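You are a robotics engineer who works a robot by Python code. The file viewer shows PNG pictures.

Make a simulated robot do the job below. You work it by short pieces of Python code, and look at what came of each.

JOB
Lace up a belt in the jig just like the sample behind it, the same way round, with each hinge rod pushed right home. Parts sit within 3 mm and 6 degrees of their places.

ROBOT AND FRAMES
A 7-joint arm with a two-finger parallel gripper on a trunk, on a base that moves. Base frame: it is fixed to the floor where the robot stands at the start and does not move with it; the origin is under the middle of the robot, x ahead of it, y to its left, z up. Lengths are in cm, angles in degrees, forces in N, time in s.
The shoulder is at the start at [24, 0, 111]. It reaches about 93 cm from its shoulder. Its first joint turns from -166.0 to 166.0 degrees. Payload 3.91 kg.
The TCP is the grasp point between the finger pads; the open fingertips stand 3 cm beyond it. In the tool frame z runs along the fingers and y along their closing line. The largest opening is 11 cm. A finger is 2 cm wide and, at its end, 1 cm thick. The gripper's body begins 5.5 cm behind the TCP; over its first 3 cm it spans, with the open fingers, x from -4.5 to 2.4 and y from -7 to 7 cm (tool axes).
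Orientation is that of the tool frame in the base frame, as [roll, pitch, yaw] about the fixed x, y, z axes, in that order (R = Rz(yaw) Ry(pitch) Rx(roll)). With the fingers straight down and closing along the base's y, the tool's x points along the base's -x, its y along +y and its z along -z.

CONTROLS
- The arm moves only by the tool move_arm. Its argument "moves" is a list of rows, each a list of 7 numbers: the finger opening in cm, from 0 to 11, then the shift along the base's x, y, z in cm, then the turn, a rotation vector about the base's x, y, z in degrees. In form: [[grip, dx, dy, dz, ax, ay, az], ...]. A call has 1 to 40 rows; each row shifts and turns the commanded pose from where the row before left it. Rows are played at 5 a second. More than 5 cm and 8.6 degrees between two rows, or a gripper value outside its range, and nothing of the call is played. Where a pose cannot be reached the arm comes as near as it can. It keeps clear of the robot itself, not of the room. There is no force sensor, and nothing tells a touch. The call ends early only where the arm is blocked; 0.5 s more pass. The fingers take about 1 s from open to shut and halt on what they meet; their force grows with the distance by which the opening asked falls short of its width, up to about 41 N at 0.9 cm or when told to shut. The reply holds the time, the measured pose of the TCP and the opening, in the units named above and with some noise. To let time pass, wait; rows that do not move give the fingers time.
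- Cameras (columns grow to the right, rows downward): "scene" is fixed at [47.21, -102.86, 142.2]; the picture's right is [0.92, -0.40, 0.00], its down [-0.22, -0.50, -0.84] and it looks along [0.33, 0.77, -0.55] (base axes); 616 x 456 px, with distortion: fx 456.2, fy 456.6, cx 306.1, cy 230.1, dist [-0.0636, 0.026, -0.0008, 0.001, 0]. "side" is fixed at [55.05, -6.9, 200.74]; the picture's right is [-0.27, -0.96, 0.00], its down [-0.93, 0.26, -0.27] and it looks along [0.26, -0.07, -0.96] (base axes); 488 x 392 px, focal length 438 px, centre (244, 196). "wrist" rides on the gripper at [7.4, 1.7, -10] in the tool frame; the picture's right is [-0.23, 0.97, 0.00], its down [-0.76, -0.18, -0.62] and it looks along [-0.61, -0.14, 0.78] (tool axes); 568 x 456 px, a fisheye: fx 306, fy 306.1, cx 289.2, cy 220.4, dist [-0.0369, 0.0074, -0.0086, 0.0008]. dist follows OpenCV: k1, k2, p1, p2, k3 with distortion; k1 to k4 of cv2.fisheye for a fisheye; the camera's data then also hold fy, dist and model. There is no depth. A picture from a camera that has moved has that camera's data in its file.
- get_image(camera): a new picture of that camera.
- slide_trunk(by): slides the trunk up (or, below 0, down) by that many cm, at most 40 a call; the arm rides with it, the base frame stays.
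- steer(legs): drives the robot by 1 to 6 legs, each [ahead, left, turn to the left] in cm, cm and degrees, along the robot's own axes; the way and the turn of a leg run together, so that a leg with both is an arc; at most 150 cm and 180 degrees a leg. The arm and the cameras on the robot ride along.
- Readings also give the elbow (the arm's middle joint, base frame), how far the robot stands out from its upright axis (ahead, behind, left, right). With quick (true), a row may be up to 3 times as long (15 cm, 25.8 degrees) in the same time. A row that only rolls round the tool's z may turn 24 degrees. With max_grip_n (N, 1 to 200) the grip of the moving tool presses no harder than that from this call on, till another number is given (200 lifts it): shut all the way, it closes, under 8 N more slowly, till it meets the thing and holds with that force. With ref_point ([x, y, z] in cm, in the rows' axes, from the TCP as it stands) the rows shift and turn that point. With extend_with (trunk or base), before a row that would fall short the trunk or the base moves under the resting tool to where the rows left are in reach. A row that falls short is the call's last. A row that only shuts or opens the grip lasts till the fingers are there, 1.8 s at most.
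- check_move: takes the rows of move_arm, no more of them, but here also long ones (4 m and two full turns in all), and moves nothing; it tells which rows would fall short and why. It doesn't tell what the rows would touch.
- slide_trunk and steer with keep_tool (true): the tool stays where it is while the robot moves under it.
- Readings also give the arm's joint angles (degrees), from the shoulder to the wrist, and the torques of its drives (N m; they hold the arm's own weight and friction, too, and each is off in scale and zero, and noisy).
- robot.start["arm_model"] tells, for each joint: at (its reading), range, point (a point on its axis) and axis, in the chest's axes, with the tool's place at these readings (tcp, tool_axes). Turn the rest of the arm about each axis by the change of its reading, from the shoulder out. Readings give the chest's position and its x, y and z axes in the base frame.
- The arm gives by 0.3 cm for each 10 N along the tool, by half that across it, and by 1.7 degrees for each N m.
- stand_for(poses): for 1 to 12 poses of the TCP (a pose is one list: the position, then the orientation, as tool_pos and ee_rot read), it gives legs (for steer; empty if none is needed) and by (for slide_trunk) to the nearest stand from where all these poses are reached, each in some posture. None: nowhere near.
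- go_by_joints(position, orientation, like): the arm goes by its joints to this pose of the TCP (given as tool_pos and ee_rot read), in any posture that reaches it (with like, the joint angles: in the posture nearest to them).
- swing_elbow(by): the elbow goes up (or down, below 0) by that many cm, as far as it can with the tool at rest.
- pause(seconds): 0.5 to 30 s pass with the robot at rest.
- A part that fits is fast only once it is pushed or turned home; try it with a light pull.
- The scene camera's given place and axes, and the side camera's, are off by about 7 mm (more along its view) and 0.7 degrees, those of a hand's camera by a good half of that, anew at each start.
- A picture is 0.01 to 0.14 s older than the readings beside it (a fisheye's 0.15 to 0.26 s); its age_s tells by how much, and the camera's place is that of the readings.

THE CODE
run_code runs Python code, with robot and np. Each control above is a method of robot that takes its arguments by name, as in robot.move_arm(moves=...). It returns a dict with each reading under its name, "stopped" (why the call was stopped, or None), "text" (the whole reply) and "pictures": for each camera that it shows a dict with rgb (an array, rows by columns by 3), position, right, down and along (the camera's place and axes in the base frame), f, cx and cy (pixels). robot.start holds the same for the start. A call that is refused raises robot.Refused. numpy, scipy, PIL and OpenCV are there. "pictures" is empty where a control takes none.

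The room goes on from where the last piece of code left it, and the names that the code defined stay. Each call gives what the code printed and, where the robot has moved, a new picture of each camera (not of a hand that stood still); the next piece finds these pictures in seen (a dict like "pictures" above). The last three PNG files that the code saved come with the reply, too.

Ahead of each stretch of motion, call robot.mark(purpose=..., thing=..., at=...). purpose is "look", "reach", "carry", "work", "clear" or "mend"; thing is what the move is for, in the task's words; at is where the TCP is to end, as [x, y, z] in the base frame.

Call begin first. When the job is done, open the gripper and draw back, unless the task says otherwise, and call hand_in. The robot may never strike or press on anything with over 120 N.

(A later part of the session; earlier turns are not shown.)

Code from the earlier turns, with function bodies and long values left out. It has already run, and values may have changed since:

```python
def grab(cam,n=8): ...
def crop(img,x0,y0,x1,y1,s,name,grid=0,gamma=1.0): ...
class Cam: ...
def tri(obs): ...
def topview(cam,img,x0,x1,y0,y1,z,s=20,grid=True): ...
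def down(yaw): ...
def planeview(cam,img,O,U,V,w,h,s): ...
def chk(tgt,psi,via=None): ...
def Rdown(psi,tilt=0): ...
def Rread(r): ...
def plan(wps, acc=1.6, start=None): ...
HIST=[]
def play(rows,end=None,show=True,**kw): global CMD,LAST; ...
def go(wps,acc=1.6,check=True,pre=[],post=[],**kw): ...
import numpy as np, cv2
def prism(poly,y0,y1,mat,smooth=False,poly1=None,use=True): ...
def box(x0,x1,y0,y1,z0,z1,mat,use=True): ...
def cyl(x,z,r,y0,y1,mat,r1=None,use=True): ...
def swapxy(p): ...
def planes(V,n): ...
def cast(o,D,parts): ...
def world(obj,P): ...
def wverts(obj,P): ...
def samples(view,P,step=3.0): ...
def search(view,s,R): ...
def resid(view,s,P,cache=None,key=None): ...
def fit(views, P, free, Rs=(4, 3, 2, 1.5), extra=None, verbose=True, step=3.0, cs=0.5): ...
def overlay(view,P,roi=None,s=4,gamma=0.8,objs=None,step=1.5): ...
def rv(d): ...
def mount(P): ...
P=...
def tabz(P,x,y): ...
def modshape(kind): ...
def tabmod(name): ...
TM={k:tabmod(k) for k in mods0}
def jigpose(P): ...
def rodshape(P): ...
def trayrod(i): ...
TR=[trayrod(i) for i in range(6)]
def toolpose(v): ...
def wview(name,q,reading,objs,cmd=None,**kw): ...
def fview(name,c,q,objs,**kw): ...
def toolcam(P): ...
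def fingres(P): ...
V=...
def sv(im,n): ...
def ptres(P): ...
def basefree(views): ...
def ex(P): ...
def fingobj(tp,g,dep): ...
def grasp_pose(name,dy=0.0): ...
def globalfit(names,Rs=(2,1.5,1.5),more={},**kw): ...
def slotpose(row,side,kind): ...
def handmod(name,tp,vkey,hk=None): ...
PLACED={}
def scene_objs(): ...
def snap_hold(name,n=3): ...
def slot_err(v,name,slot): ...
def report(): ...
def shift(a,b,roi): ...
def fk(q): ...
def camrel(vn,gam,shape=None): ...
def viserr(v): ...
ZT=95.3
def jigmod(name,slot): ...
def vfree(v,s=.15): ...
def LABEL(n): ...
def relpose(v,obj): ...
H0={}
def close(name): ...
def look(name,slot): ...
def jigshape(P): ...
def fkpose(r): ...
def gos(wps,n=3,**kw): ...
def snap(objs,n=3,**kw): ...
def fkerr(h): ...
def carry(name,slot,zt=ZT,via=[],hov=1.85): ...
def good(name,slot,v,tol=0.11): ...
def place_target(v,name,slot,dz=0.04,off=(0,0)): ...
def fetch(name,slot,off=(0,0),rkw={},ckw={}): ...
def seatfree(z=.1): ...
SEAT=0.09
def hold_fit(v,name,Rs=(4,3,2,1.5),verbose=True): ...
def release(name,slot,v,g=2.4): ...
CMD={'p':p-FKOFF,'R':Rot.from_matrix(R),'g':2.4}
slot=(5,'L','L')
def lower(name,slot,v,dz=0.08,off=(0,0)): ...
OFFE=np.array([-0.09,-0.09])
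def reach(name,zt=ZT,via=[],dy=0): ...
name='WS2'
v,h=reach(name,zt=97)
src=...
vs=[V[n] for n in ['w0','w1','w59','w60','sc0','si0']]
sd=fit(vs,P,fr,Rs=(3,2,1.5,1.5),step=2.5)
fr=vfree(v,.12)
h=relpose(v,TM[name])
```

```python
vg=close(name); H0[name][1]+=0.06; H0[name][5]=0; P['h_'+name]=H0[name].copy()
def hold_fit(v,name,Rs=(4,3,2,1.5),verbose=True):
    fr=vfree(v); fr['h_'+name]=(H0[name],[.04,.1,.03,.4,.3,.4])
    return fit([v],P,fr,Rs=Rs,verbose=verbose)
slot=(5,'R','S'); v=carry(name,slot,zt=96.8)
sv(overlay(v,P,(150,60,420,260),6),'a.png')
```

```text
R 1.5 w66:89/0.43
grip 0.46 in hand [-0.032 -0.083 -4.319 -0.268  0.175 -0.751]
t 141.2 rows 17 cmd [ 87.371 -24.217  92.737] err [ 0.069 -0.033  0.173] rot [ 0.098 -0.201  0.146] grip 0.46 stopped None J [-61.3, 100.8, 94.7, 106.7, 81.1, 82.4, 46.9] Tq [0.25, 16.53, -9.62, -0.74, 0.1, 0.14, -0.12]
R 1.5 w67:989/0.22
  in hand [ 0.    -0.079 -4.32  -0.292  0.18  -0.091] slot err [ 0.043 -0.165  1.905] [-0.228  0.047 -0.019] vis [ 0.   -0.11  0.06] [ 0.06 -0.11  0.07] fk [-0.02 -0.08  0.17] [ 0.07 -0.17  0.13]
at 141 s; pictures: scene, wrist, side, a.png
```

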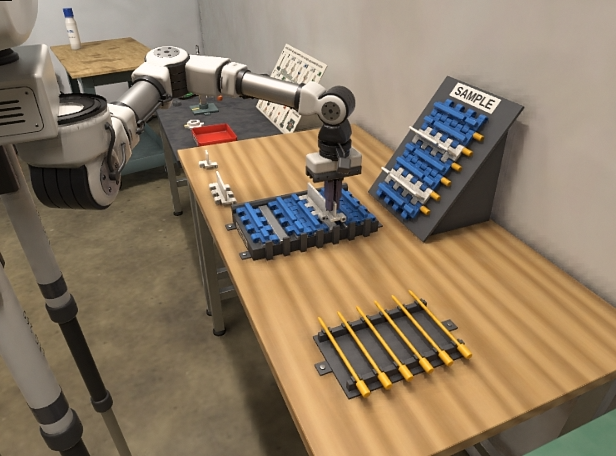

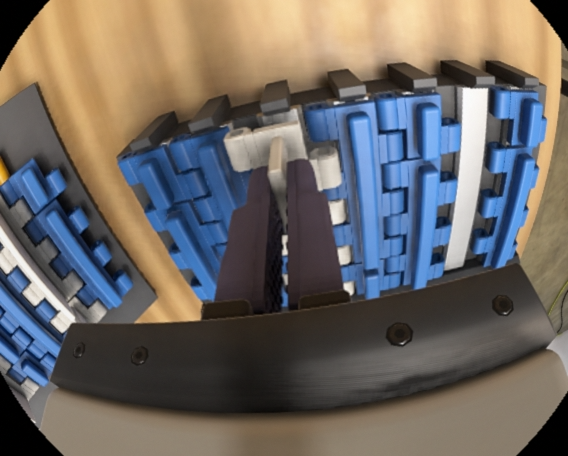

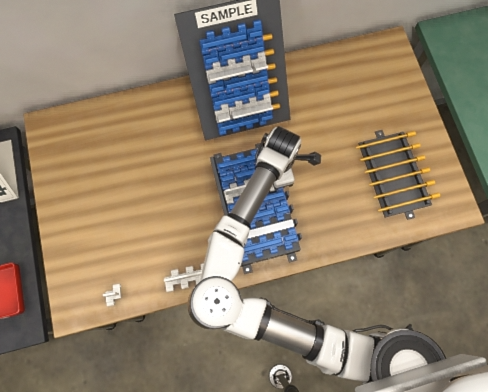

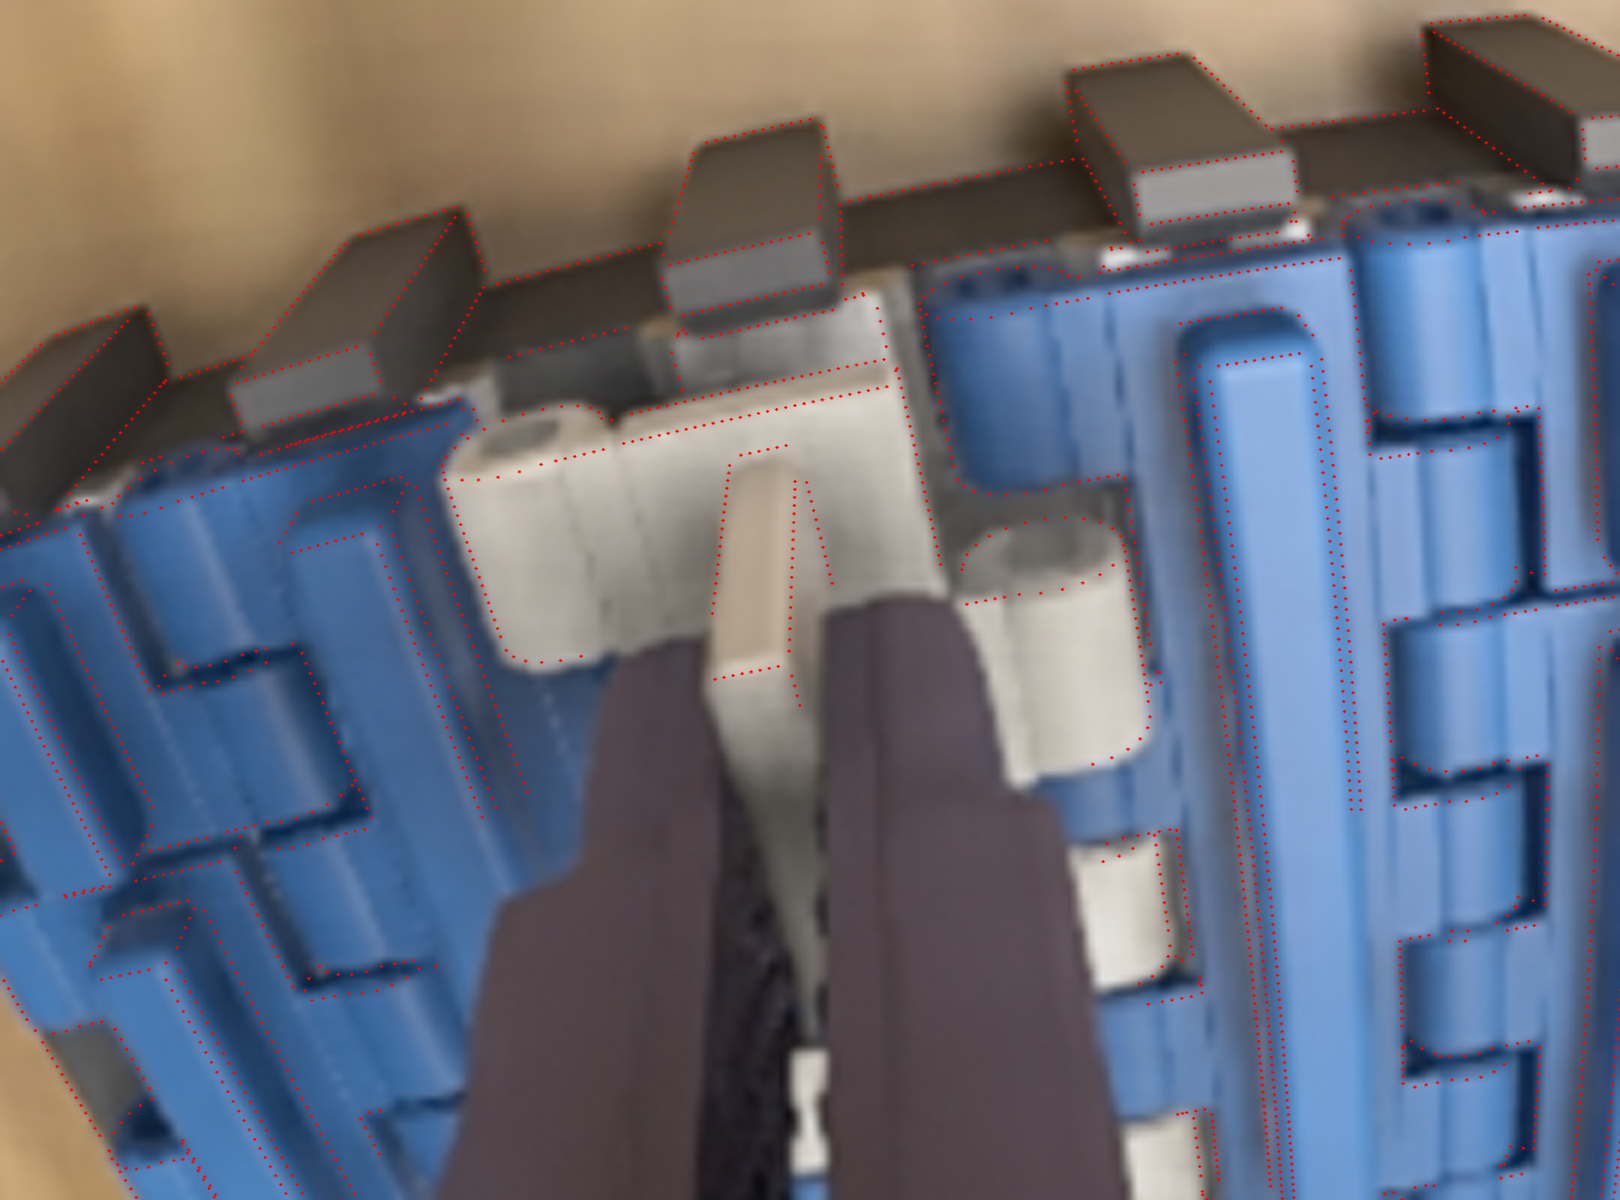

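```python
H0[name]=P['h_'+name].copy(); OFFE=np.array([-0.06,-0.09])
v=lower(name,slot,v,off=(0,-0.02)); print(good(name,slot,v)); sv(overlay(v,P,(150,60,420,260),4),'a.png')
```

```text
t 142.9 rows 8 cmd [ 87.35  -24.082  90.913] err [ 0.07  -0.108  0.027] rot [ 0.1   -0.001  0.146] grip 0.46 stopped None J [-61.2, 99.5, 96.5, 106.8, 82.9, 81.0, 46.9] Tq [0.59, 16.63, -9.51, -1.22, 0.23, 0.1, -0.07]
R 1.5 w68:939/0.22
  in hand [ 0.019 -0.111 -4.316 -0.261  0.152  0.117] slot err [0.046 0.004 0.038] [-0.179  0.049  0.153] vis [ 0.01 -0.05  0.01] [ 0.08 -0.08  0.04] fk [ 0.   -0.07  0.12] [ 0.07 -0.22 -0.01]
True
at 143 s; pictures: scene, wrist, side, a.png
```

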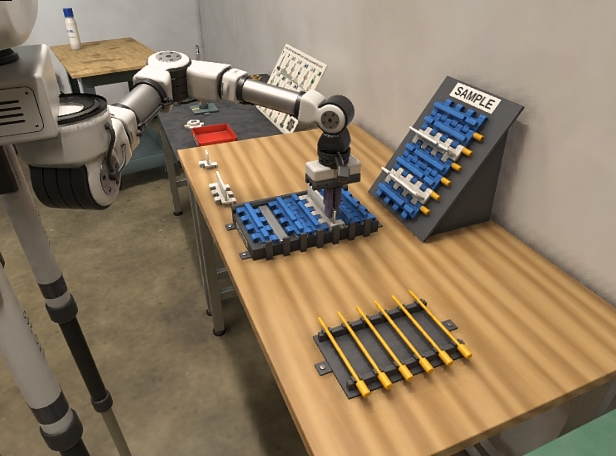

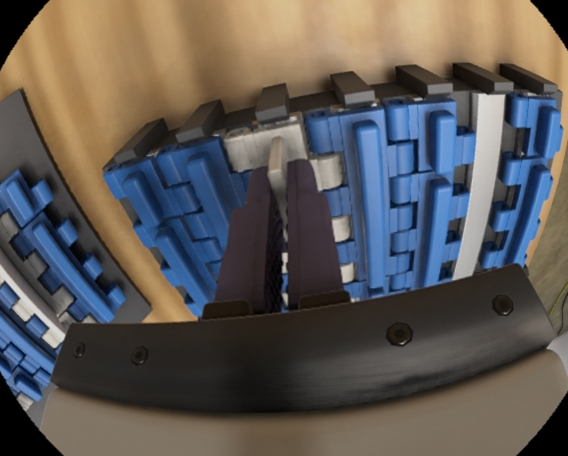

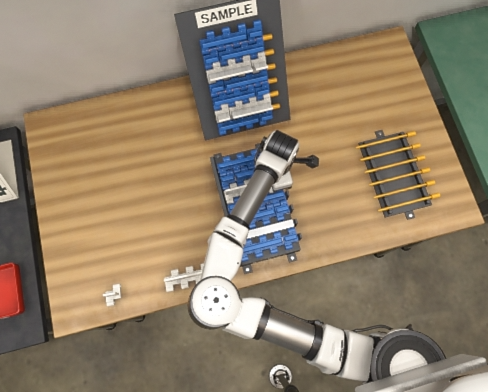

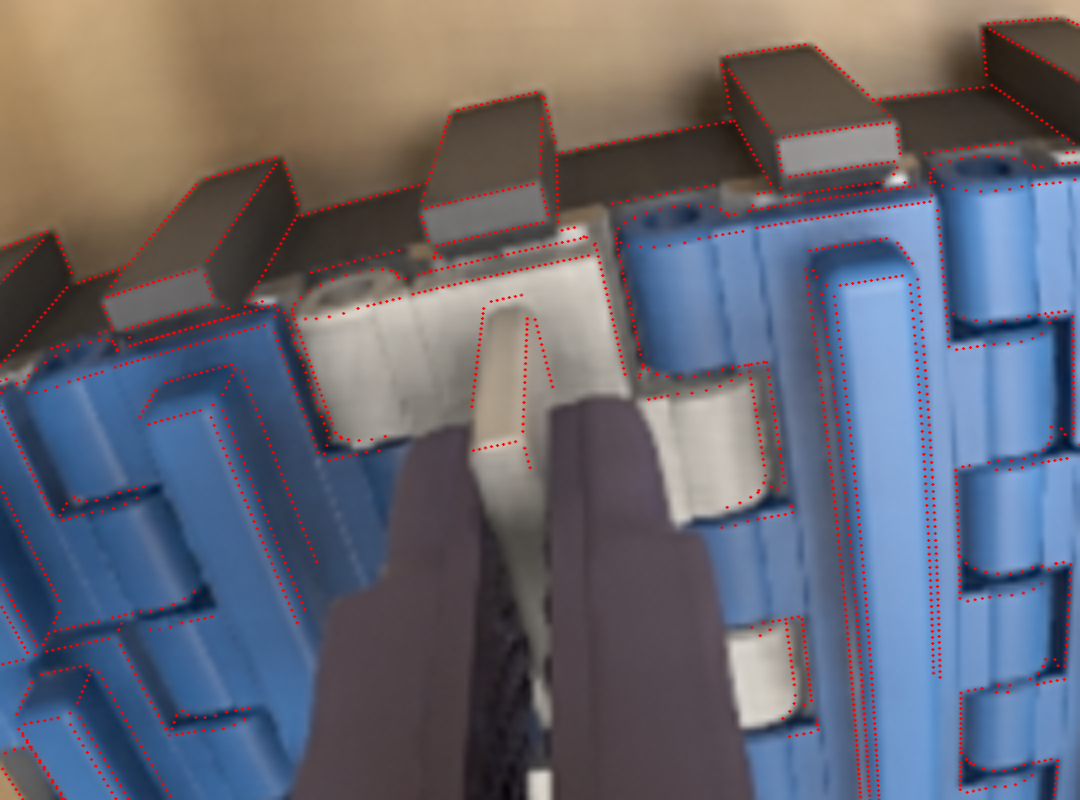

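```python
w=release('WS2',slot,v)
name='WS1'; v,h=reach(name,zt=97)
sv(overlay(v,P,(200,100,360,250),5),'a.png')
assert abs(h[0])<0.4 and abs(h[1])<0.4 and abs(h[2]+4.34)<0.3
vg=close(name); H0[name][5]=0; P['h_'+name]=H0[name].copy()
slot=(2,'L','S'); v=carry(name,slot,zt=96.8)
sv(overlay(v,P,(150,60,420,260),6),'b.png')
```

```text
R 1.5 w69:960/0.22
rests WS2 [ 0.043 -0.028 -0.022  0.389 -0.293  0.288]
t 147.7 rows 19 cmd [69.781 24.807 87.878] err [ 0.149 -0.107  0.192] rot [ 0.099 -0.011 -0.154] grip 2.36 stopped None J [-93.5, 91.9, 97.2, 65.8, 85.4, 84.2, 125.2] Tq [0.41, 21.66, -8.32, -0.95, 0.14, 0.13, -0.09]
R 1.5 w70:100/0.40
before closing [-0.235  0.097 -4.452 -0.089 -0.042 -0.381] [ 0.16 -0.1   0.12] [ 0.09  0.03 -0.04] [ 0.1  -0.06  0.15] [ 0.09  0.03 -0.04]
R 1.5 w71:73/0.35
grip 0.45 in hand [ 0.025  0.063 -4.449 -0.089 -0.041  1.071]
t 152.6 rows 18 cmd [ 75.469 -12.148  92.873] err [ 0.071 -0.072  0.237] rot [-0.204 -0.297 -0.054] grip 0.45 stopped None J [-88.8, 101.1, 92.5, 121.9, 81.8, 81.8, 59.2] Tq [0.16, 14.25, -8.44, -1.08, 0.07, 0.14, -0.03]
R 1.5 w72:1060/0.24
  in hand [ 0.007  0.062 -4.444 -0.115 -0.019 -0.038] slot err [ 0.017 -0.114  1.975] [-0.25  -0.209 -0.055] vis [ 0.02 -0.1   0.12] [-0.14 -0.16 -0.02] fk [-0.13 -0.13  0.14] [-0.16 -0.21 -0.07]
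at 153 s; pictures: scene, wrist, side, a.png, b.png
```

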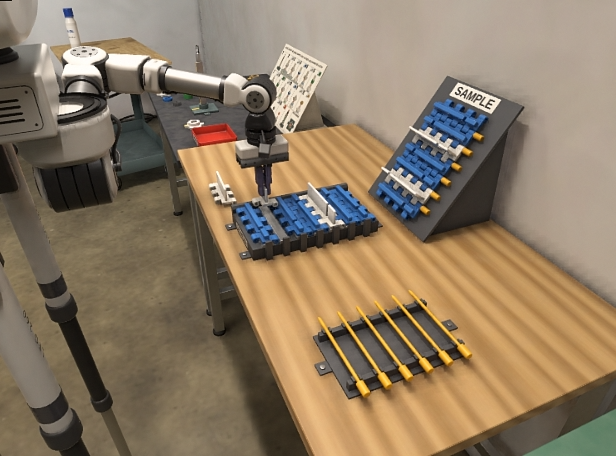

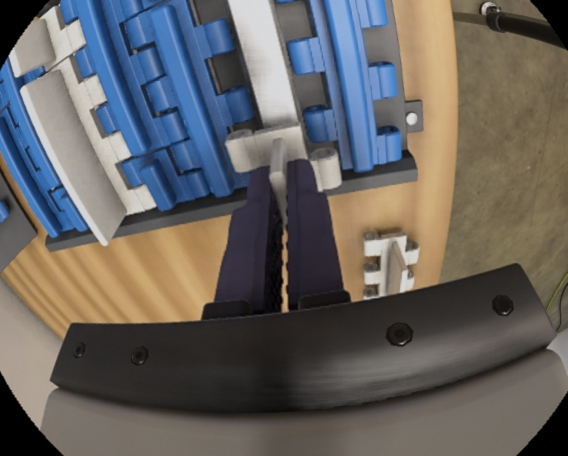

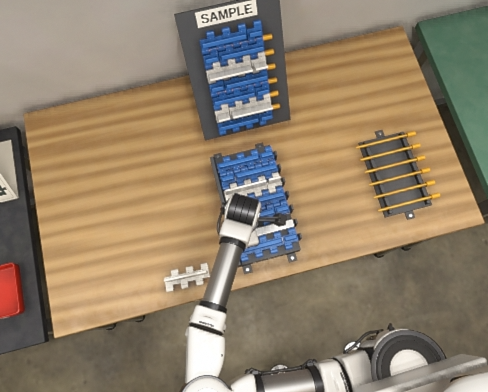

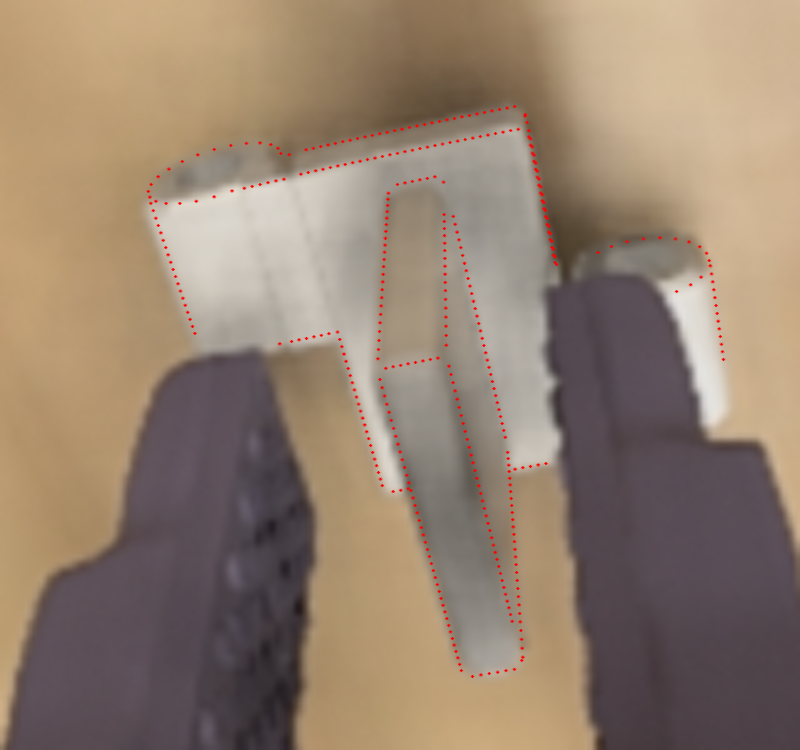

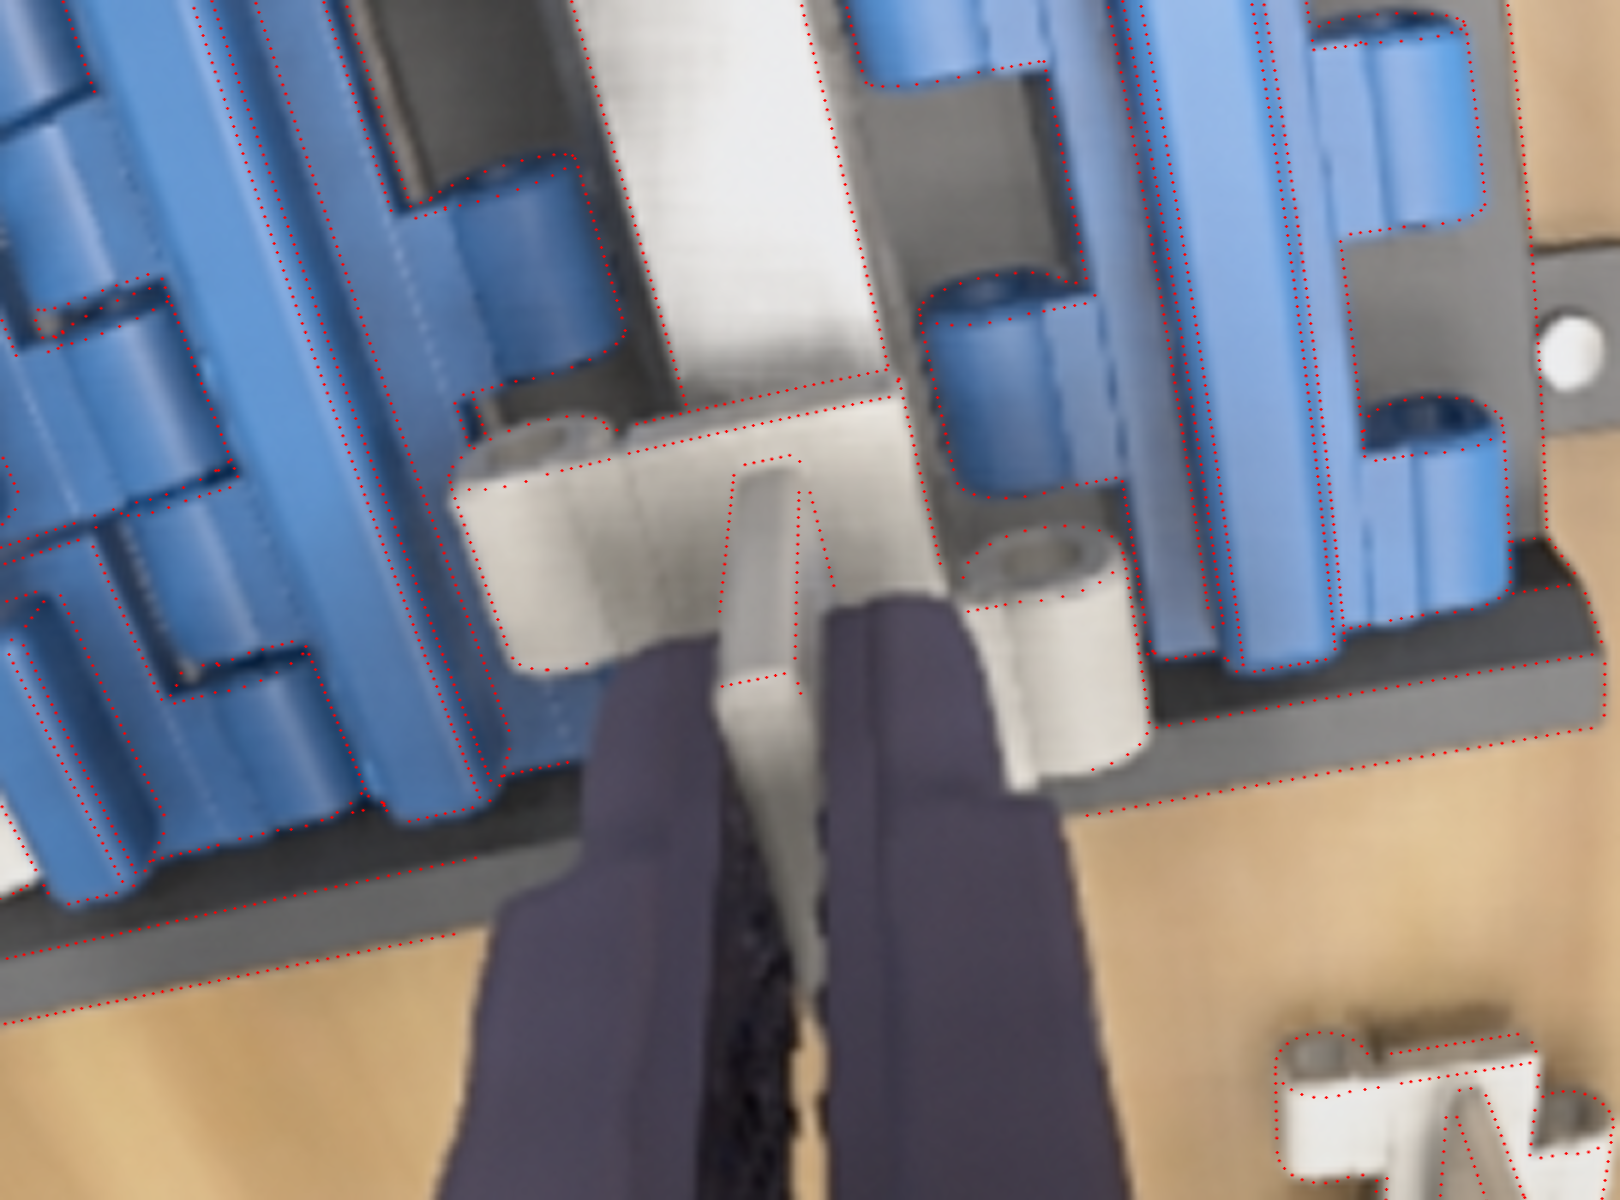

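```python
H0[name]=P['h_'+name].copy(); OFFE=np.array([-0.04,-0.07])
v=lower(name,slot,v,off=(0,0.0)); print(good(name,slot,v)); sv(overlay(v,P,(150,60,420,260),4),'a.png')
```

```text
t 154.3 rows 8 cmd [ 75.474 -12.049  90.978] err [-0.024 -0.171  0.292] rot [-0.204 -0.297 -0.054] grip 0.45 stopped None J [-88.5, 99.9, 94.8, 122.0, 84.1, 80.5, 58.9] Tq [0.12, 15.25, -8.76, -0.6, 0.08, 0.17, -0.02]
R 1.5 w73:1065/0.21
  in hand [ 0.021  0.28  -4.435 -0.15  -0.008  0.021] slot err [0.039 0.137 0.097] [-0.213 -0.165 -0.001] vis [ 0.03 -0.17  0.13] [-0.07 -0.13 -0.02] fk [-0.16 -0.15  0.2 ] [-0.1  -0.22 -0.09]
False
at 154 s; pictures: scene, wrist, side, a.png
```

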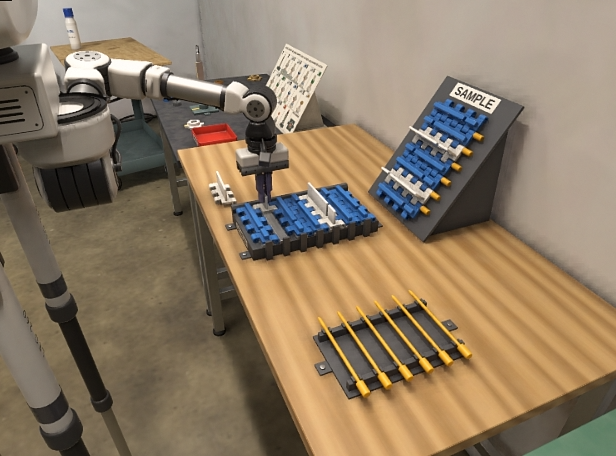

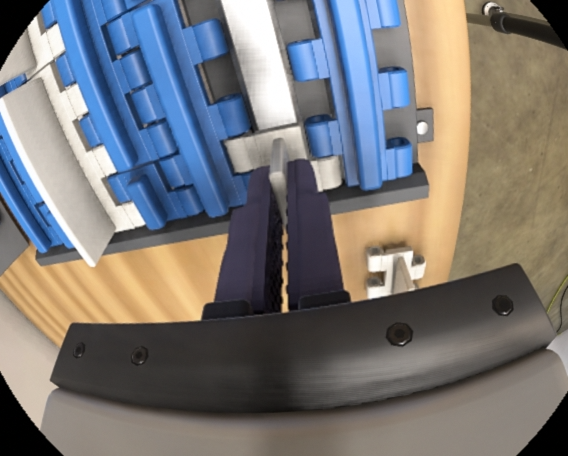

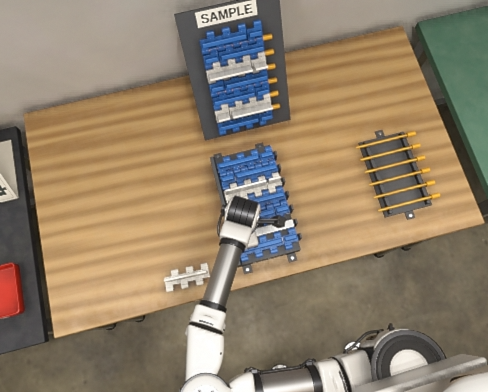

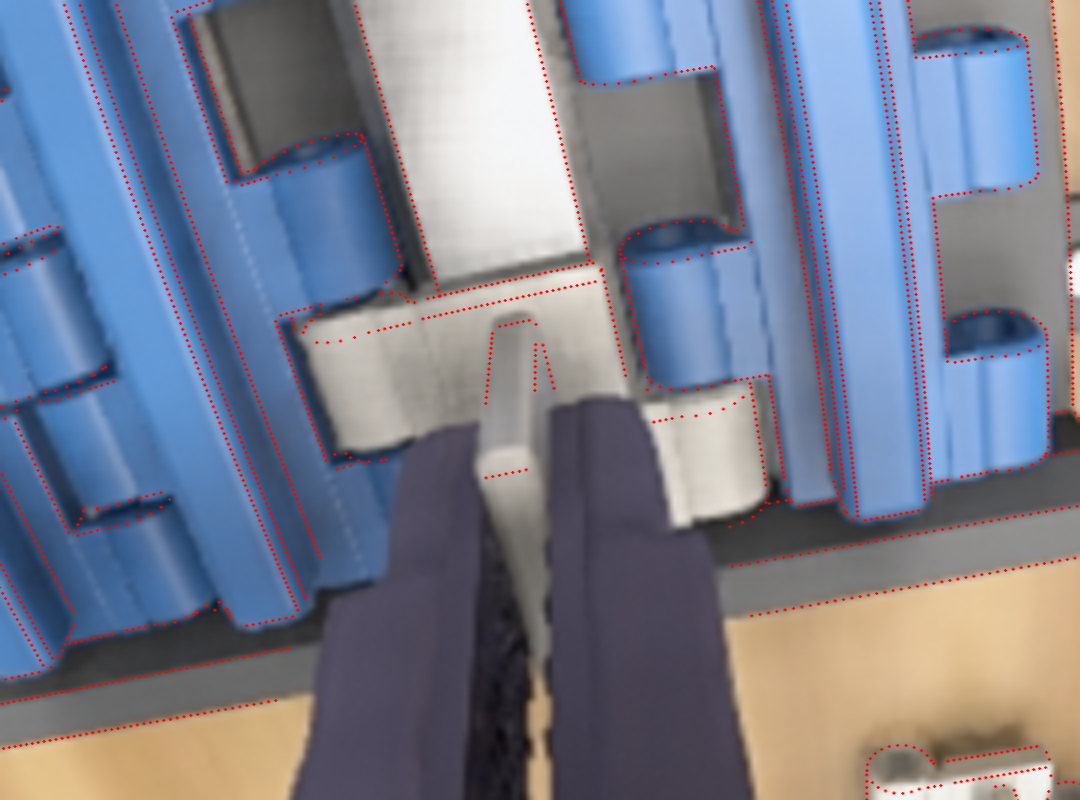

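```python
P['h_'+name]=H0[name].copy(); print(slot_err(v,name,slot))
def hold_fit(v,name,Rs=(4,3,2,1.5),verbose=True):
    v['skip']=[name]; fit([v],P,vfree(v),Rs=Rs,verbose=verbose)
    w=dict(v); w['skip']=[o['name'] for o in v['objs'][1:]]; v['skip']=[]
    return fit([w],P,{'h_'+name:(H0[name],[.04,.05,.03,.4,.3,.4])},Rs=(1.5,1.5),verbose=False)
def release(name,slot,v,g=2.4):
    e,er=slot_err(v,name,slot); P['j_'+name]=np.array([e[0]/2,e[1],0,0,0,er[2]/2])
    robot.mark(purpose='clear',thing=LABEL(name),at=[float(x) for x in CMD['p']])
    play([[g,0,0,0,0,0,0]],show=False); PLACED[name]=jigmod(name,slot)
    w=snap(scene_objs()); w['skip']=[name]; fit([w],P,vfree(w),Rs=(3,2,1.5)); w['skip']=[]
    fit([w],P,{'j_'+name:(None,[.05,.05,.1,1,1,.5])},Rs=(1.5,1.5),verbose=False); d=P['j_'+name].copy(); print('rests',name,d)
    P['j_'+name][2:5]=0; return w
w=release(name,slot,v); sv(overlay(w,P,(150,60,420,260),4),'a.png')
name='WL1'; v,h=reach(name,zt=96.3)
assert abs(h[0])<0.4 and abs(h[1])<0.4 and abs(h[2]+4.34)<0.3
vg=close(name); H0[name][5]=0; P['h_'+name]=H0[name].copy()
slot=(2,'R','L'); v=carry(name,slot,zt=98)
sv(overlay(v,P,(120,10,420,260),5),'b.png')
```

```text
(array([ 0.025, -0.08 ,  0.178]), array([-0.178, -0.176, -0.06 ]))
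R 1.5 w74:948/0.22
rests WS1 [ 0.076 -0.067  0.027  0.042 -0.31   0.177]
t 157.5 rows 11 cmd [69.128  5.049 87.879] err [ 0.192 -0.059  0.121] rot [-0.1    0.006 -0.006] grip 2.37 stopped None J [-104.2, 95.4, 98.1, 109.0, 87.3, 80.6, 89.7] Tq [0.32, 16.83, -9.48, 0.07, 0.13, 0.09, -0.15]
R 1.5 w75:210/0.30
before closing [-0.159 -0.017 -4.354  0.156 -0.     0.086] [ 0.07 -0.01  0.02] [-0.16  0.01  0.03] [-0.12  0.02 -0.01] [-0.19  0.01  0.08]
R 1.5 w76:166/0.50
grip 0.46 in hand [ 0.009  0.027 -4.344  0.156 -0.001  0.488]
t 161.9 rows 17 cmd [ 75.382 -20.111  92.767] err [-0.002 -0.209  0.023] rot [ 0.198 -0.103 -0.254] grip 0.46 stopped None J [-81.1, 104.6, 93.6, 128.2, 80.9, 78.1, 45.9] Tq [-0.06, 13.44, -8.55, -1.45, 0.07, 0.1, -0.05]
R 1.5 w77:1049/0.22
  in hand [ 0.004 -0.001 -4.344  0.067 -0.013  0.187] slot err [-0.02  -0.204  1.798] [ 0.202 -0.25  -0.107] vis [-0.03 -0.19 -0.05] [ 0.13 -0.21 -0.29] fk [-0.17 -0.14  0.03] [ 0.12 -0.34 -0.22]
at 162 s; pictures: scene, wrist, side, a.png, b.png
```

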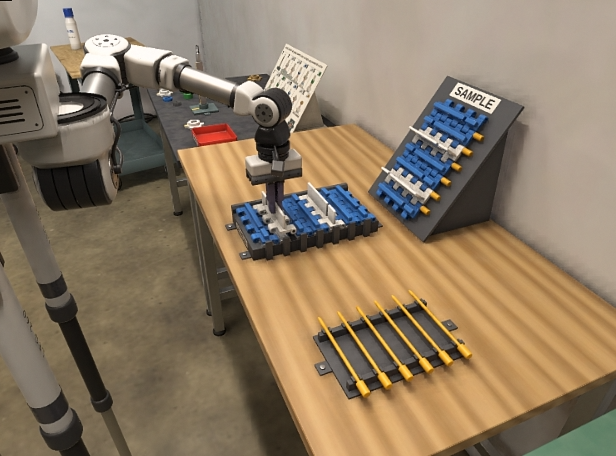

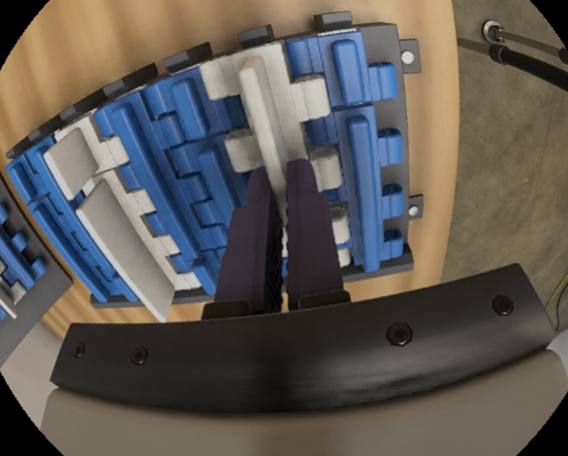

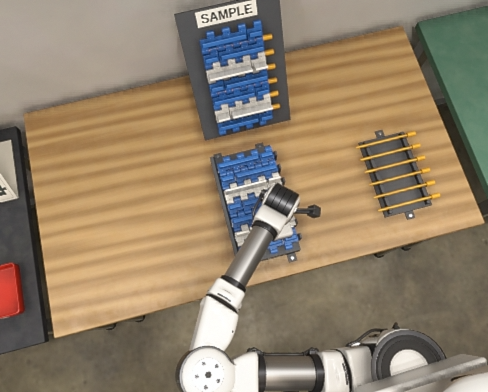

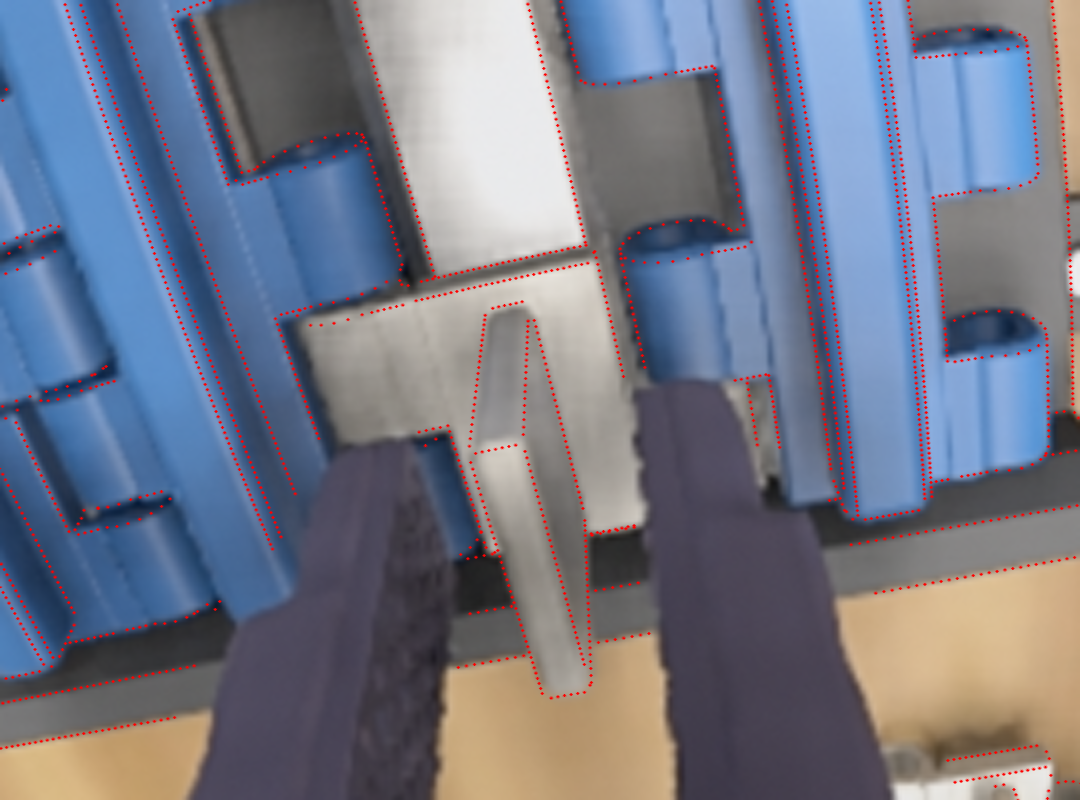

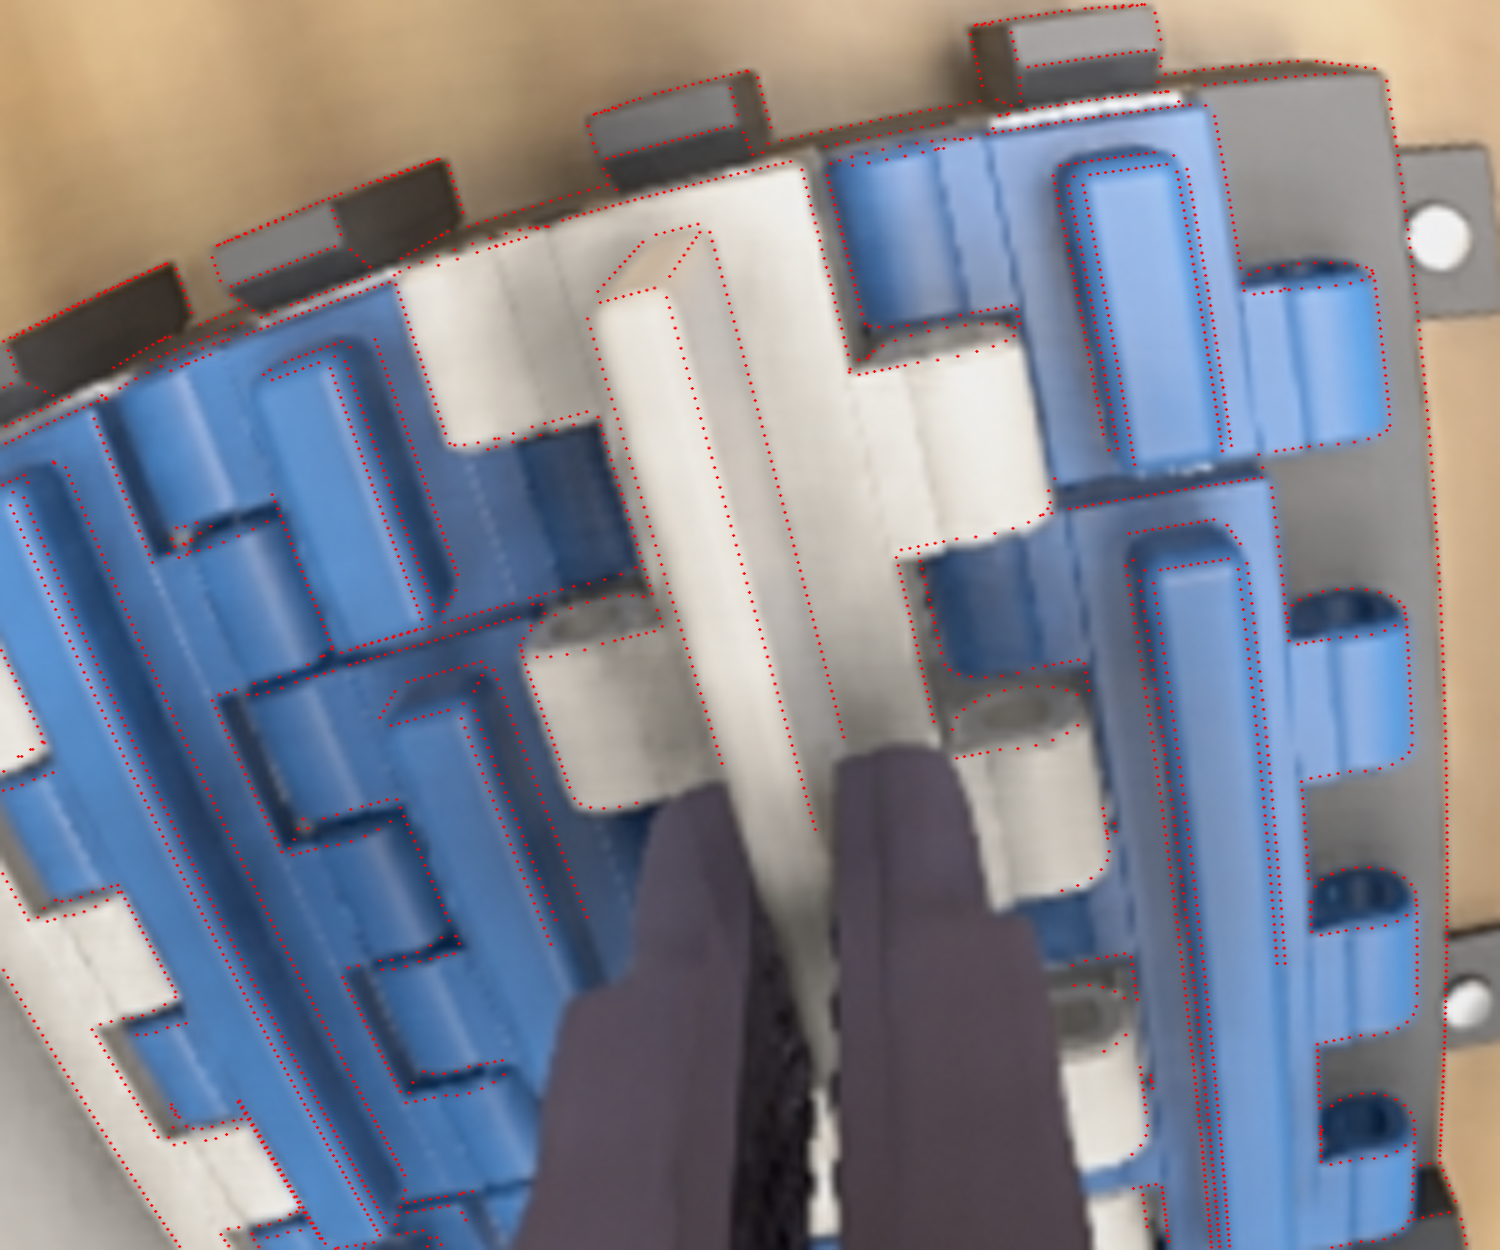

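```python
H0[name]=P['h_'+name].copy(); OFFE=np.array([-0.02,-0.13])
v=lower(name,slot,v,off=(0,0.0)); print(good(name,slot,v)); sv(overlay(v,P,(120,10,420,260),4),'a.png')
```

```text
t 163.4 rows 7 cmd [ 75.401 -19.937  91.05 ] err [ 0.029 -0.053  0.04 ] rot [ 0.197 -0.203 -0.254] grip 0.46 stopped None J [-80.9, 103.4, 96.0, 128.2, 83.2, 77.0, 45.8] Tq [0.45, 13.67, -8.48, -0.63, 0.11, 0.1, -0.06]
R 1.5 w78:976/0.26
  in hand [ 0.017  0.051 -4.337 -0.054 -0.019  0.107] slot err [0.016 0.124 0.174] [ 0.091 -0.243 -0.221] vis [-0.03 -0.08  0.03] [ 0.14 -0.2  -0.33] fk [-0.24 -0.07  0.02] [ 0.08 -0.23 -0.23]
False
at 163 s; pictures: scene, wrist, side, a.png
```

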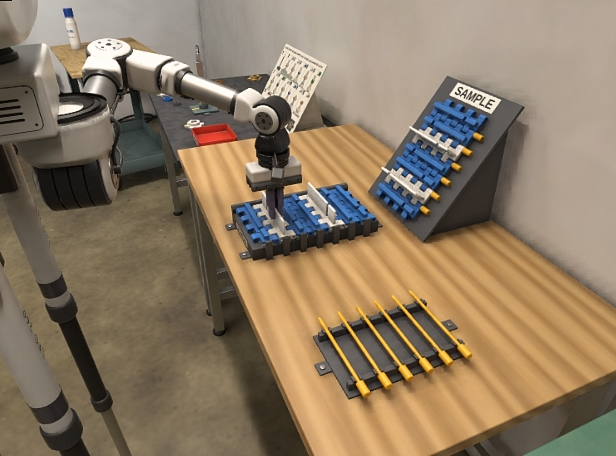

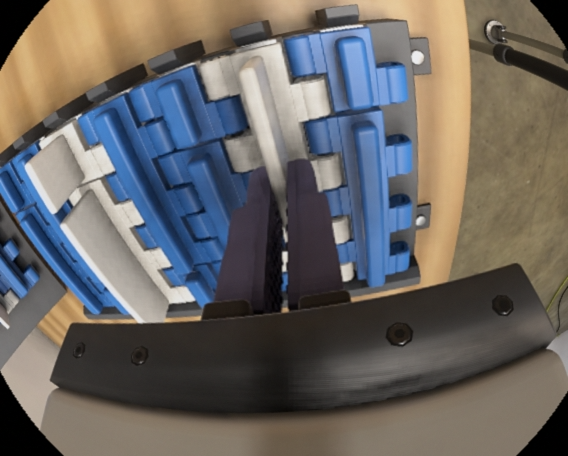

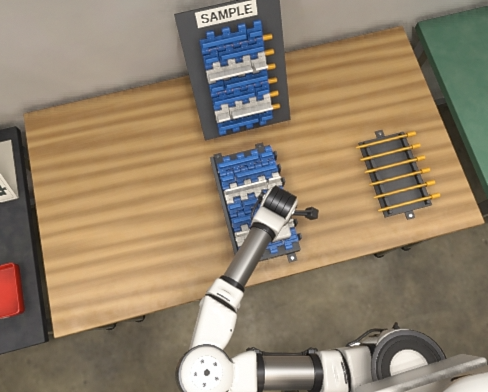

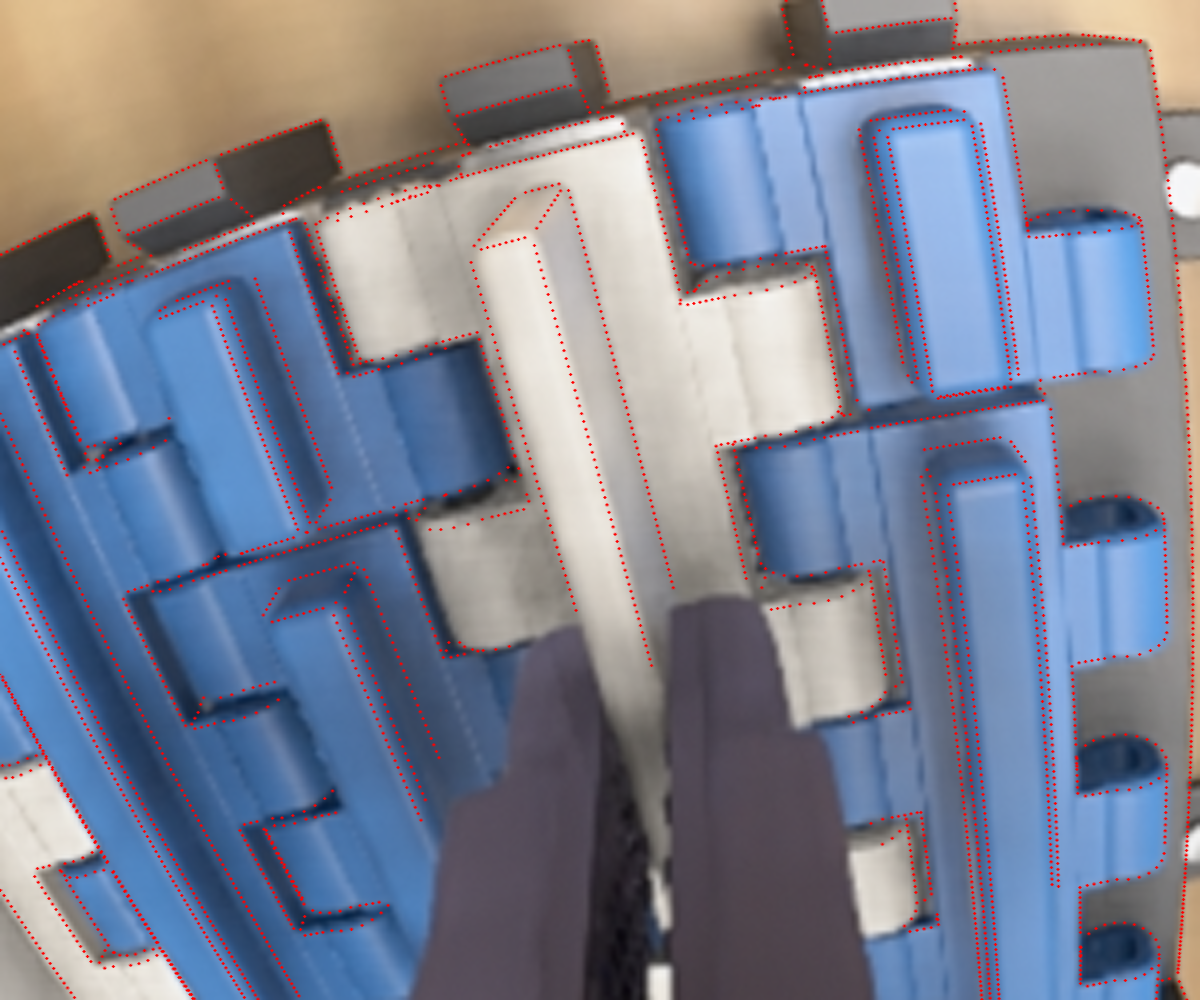

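```python
P['h_'+name]=H0[name].copy(); w=release(name,slot,v); wlast=w
def rodgrasp(i,cover=0.8,dz=0.75):
    R,t=TR[i]['pose'](P); Lh=P['rs'][3]; a=np.degrees(np.arctan2(-R[0,1],R[1,1]))
    return t+R@np.array([0,-Lh+cover-1.0,0])+[0,0,dz],Rdown(a-90)
gp,gR=rodgrasp(0); p=CMD['p']; print(gp)
robot.mark(purpose='reach',thing='hinge rod',at=[float(x) for x in gp])
gos([dict(p=[p[0],p[1],95.5],r=2.5),dict(p=[gp[0],gp[1],94],R=gR,r=3),dict(p=gp+[0,0,3.0],v=1.5)])
v=snap(scene_objs(),6); vh=v
SB={c:grab(c,10) for c in ['scene','side']}
fit([v],P,vfree(v,.15),Rs=(5,3,2,1.5)); print(*viserr(v),*fkerr(HIST[-1]))
sv(overlay(v,P,(0,40,440,330),4),'a.png'); crop(SB['scene']['avg'],220,170,400,270,8,'b.png',10,0.8); crop(SB['side']['avg'],200,130,320,280,8,'c.png',10,0.9)
```

```text
R 1.5 w79:958/0.27
rests WL1 [ 0.063  0.124  0.012  0.176 -0.177 -0.008]
[ 72.252 -67.388  86.271]
t 168.3 rows 20 cmd [ 72.252 -67.388  89.271] err [ 0.078 -0.042  0.219] rot [ 0.197 -0.203 -0.243] grip 2.36 stopped None J [-3.5, 104.1, 102.8, 106.9, 80.0, 74.0, -8.8] Tq [0.19, 16.74, -9.4, -1.52, 0.11, 0.12, -0.07]
R 1.5 w80:367/0.38
[-0.07  0.08  0.16] [ 0.08 -0.16 -0.35] [-0.19 -0.13  0.1 ] [ 0.01 -0.22 -0.2 ]
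at 168 s; pictures: scene, wrist, side, a.png, b.png, c.png
```

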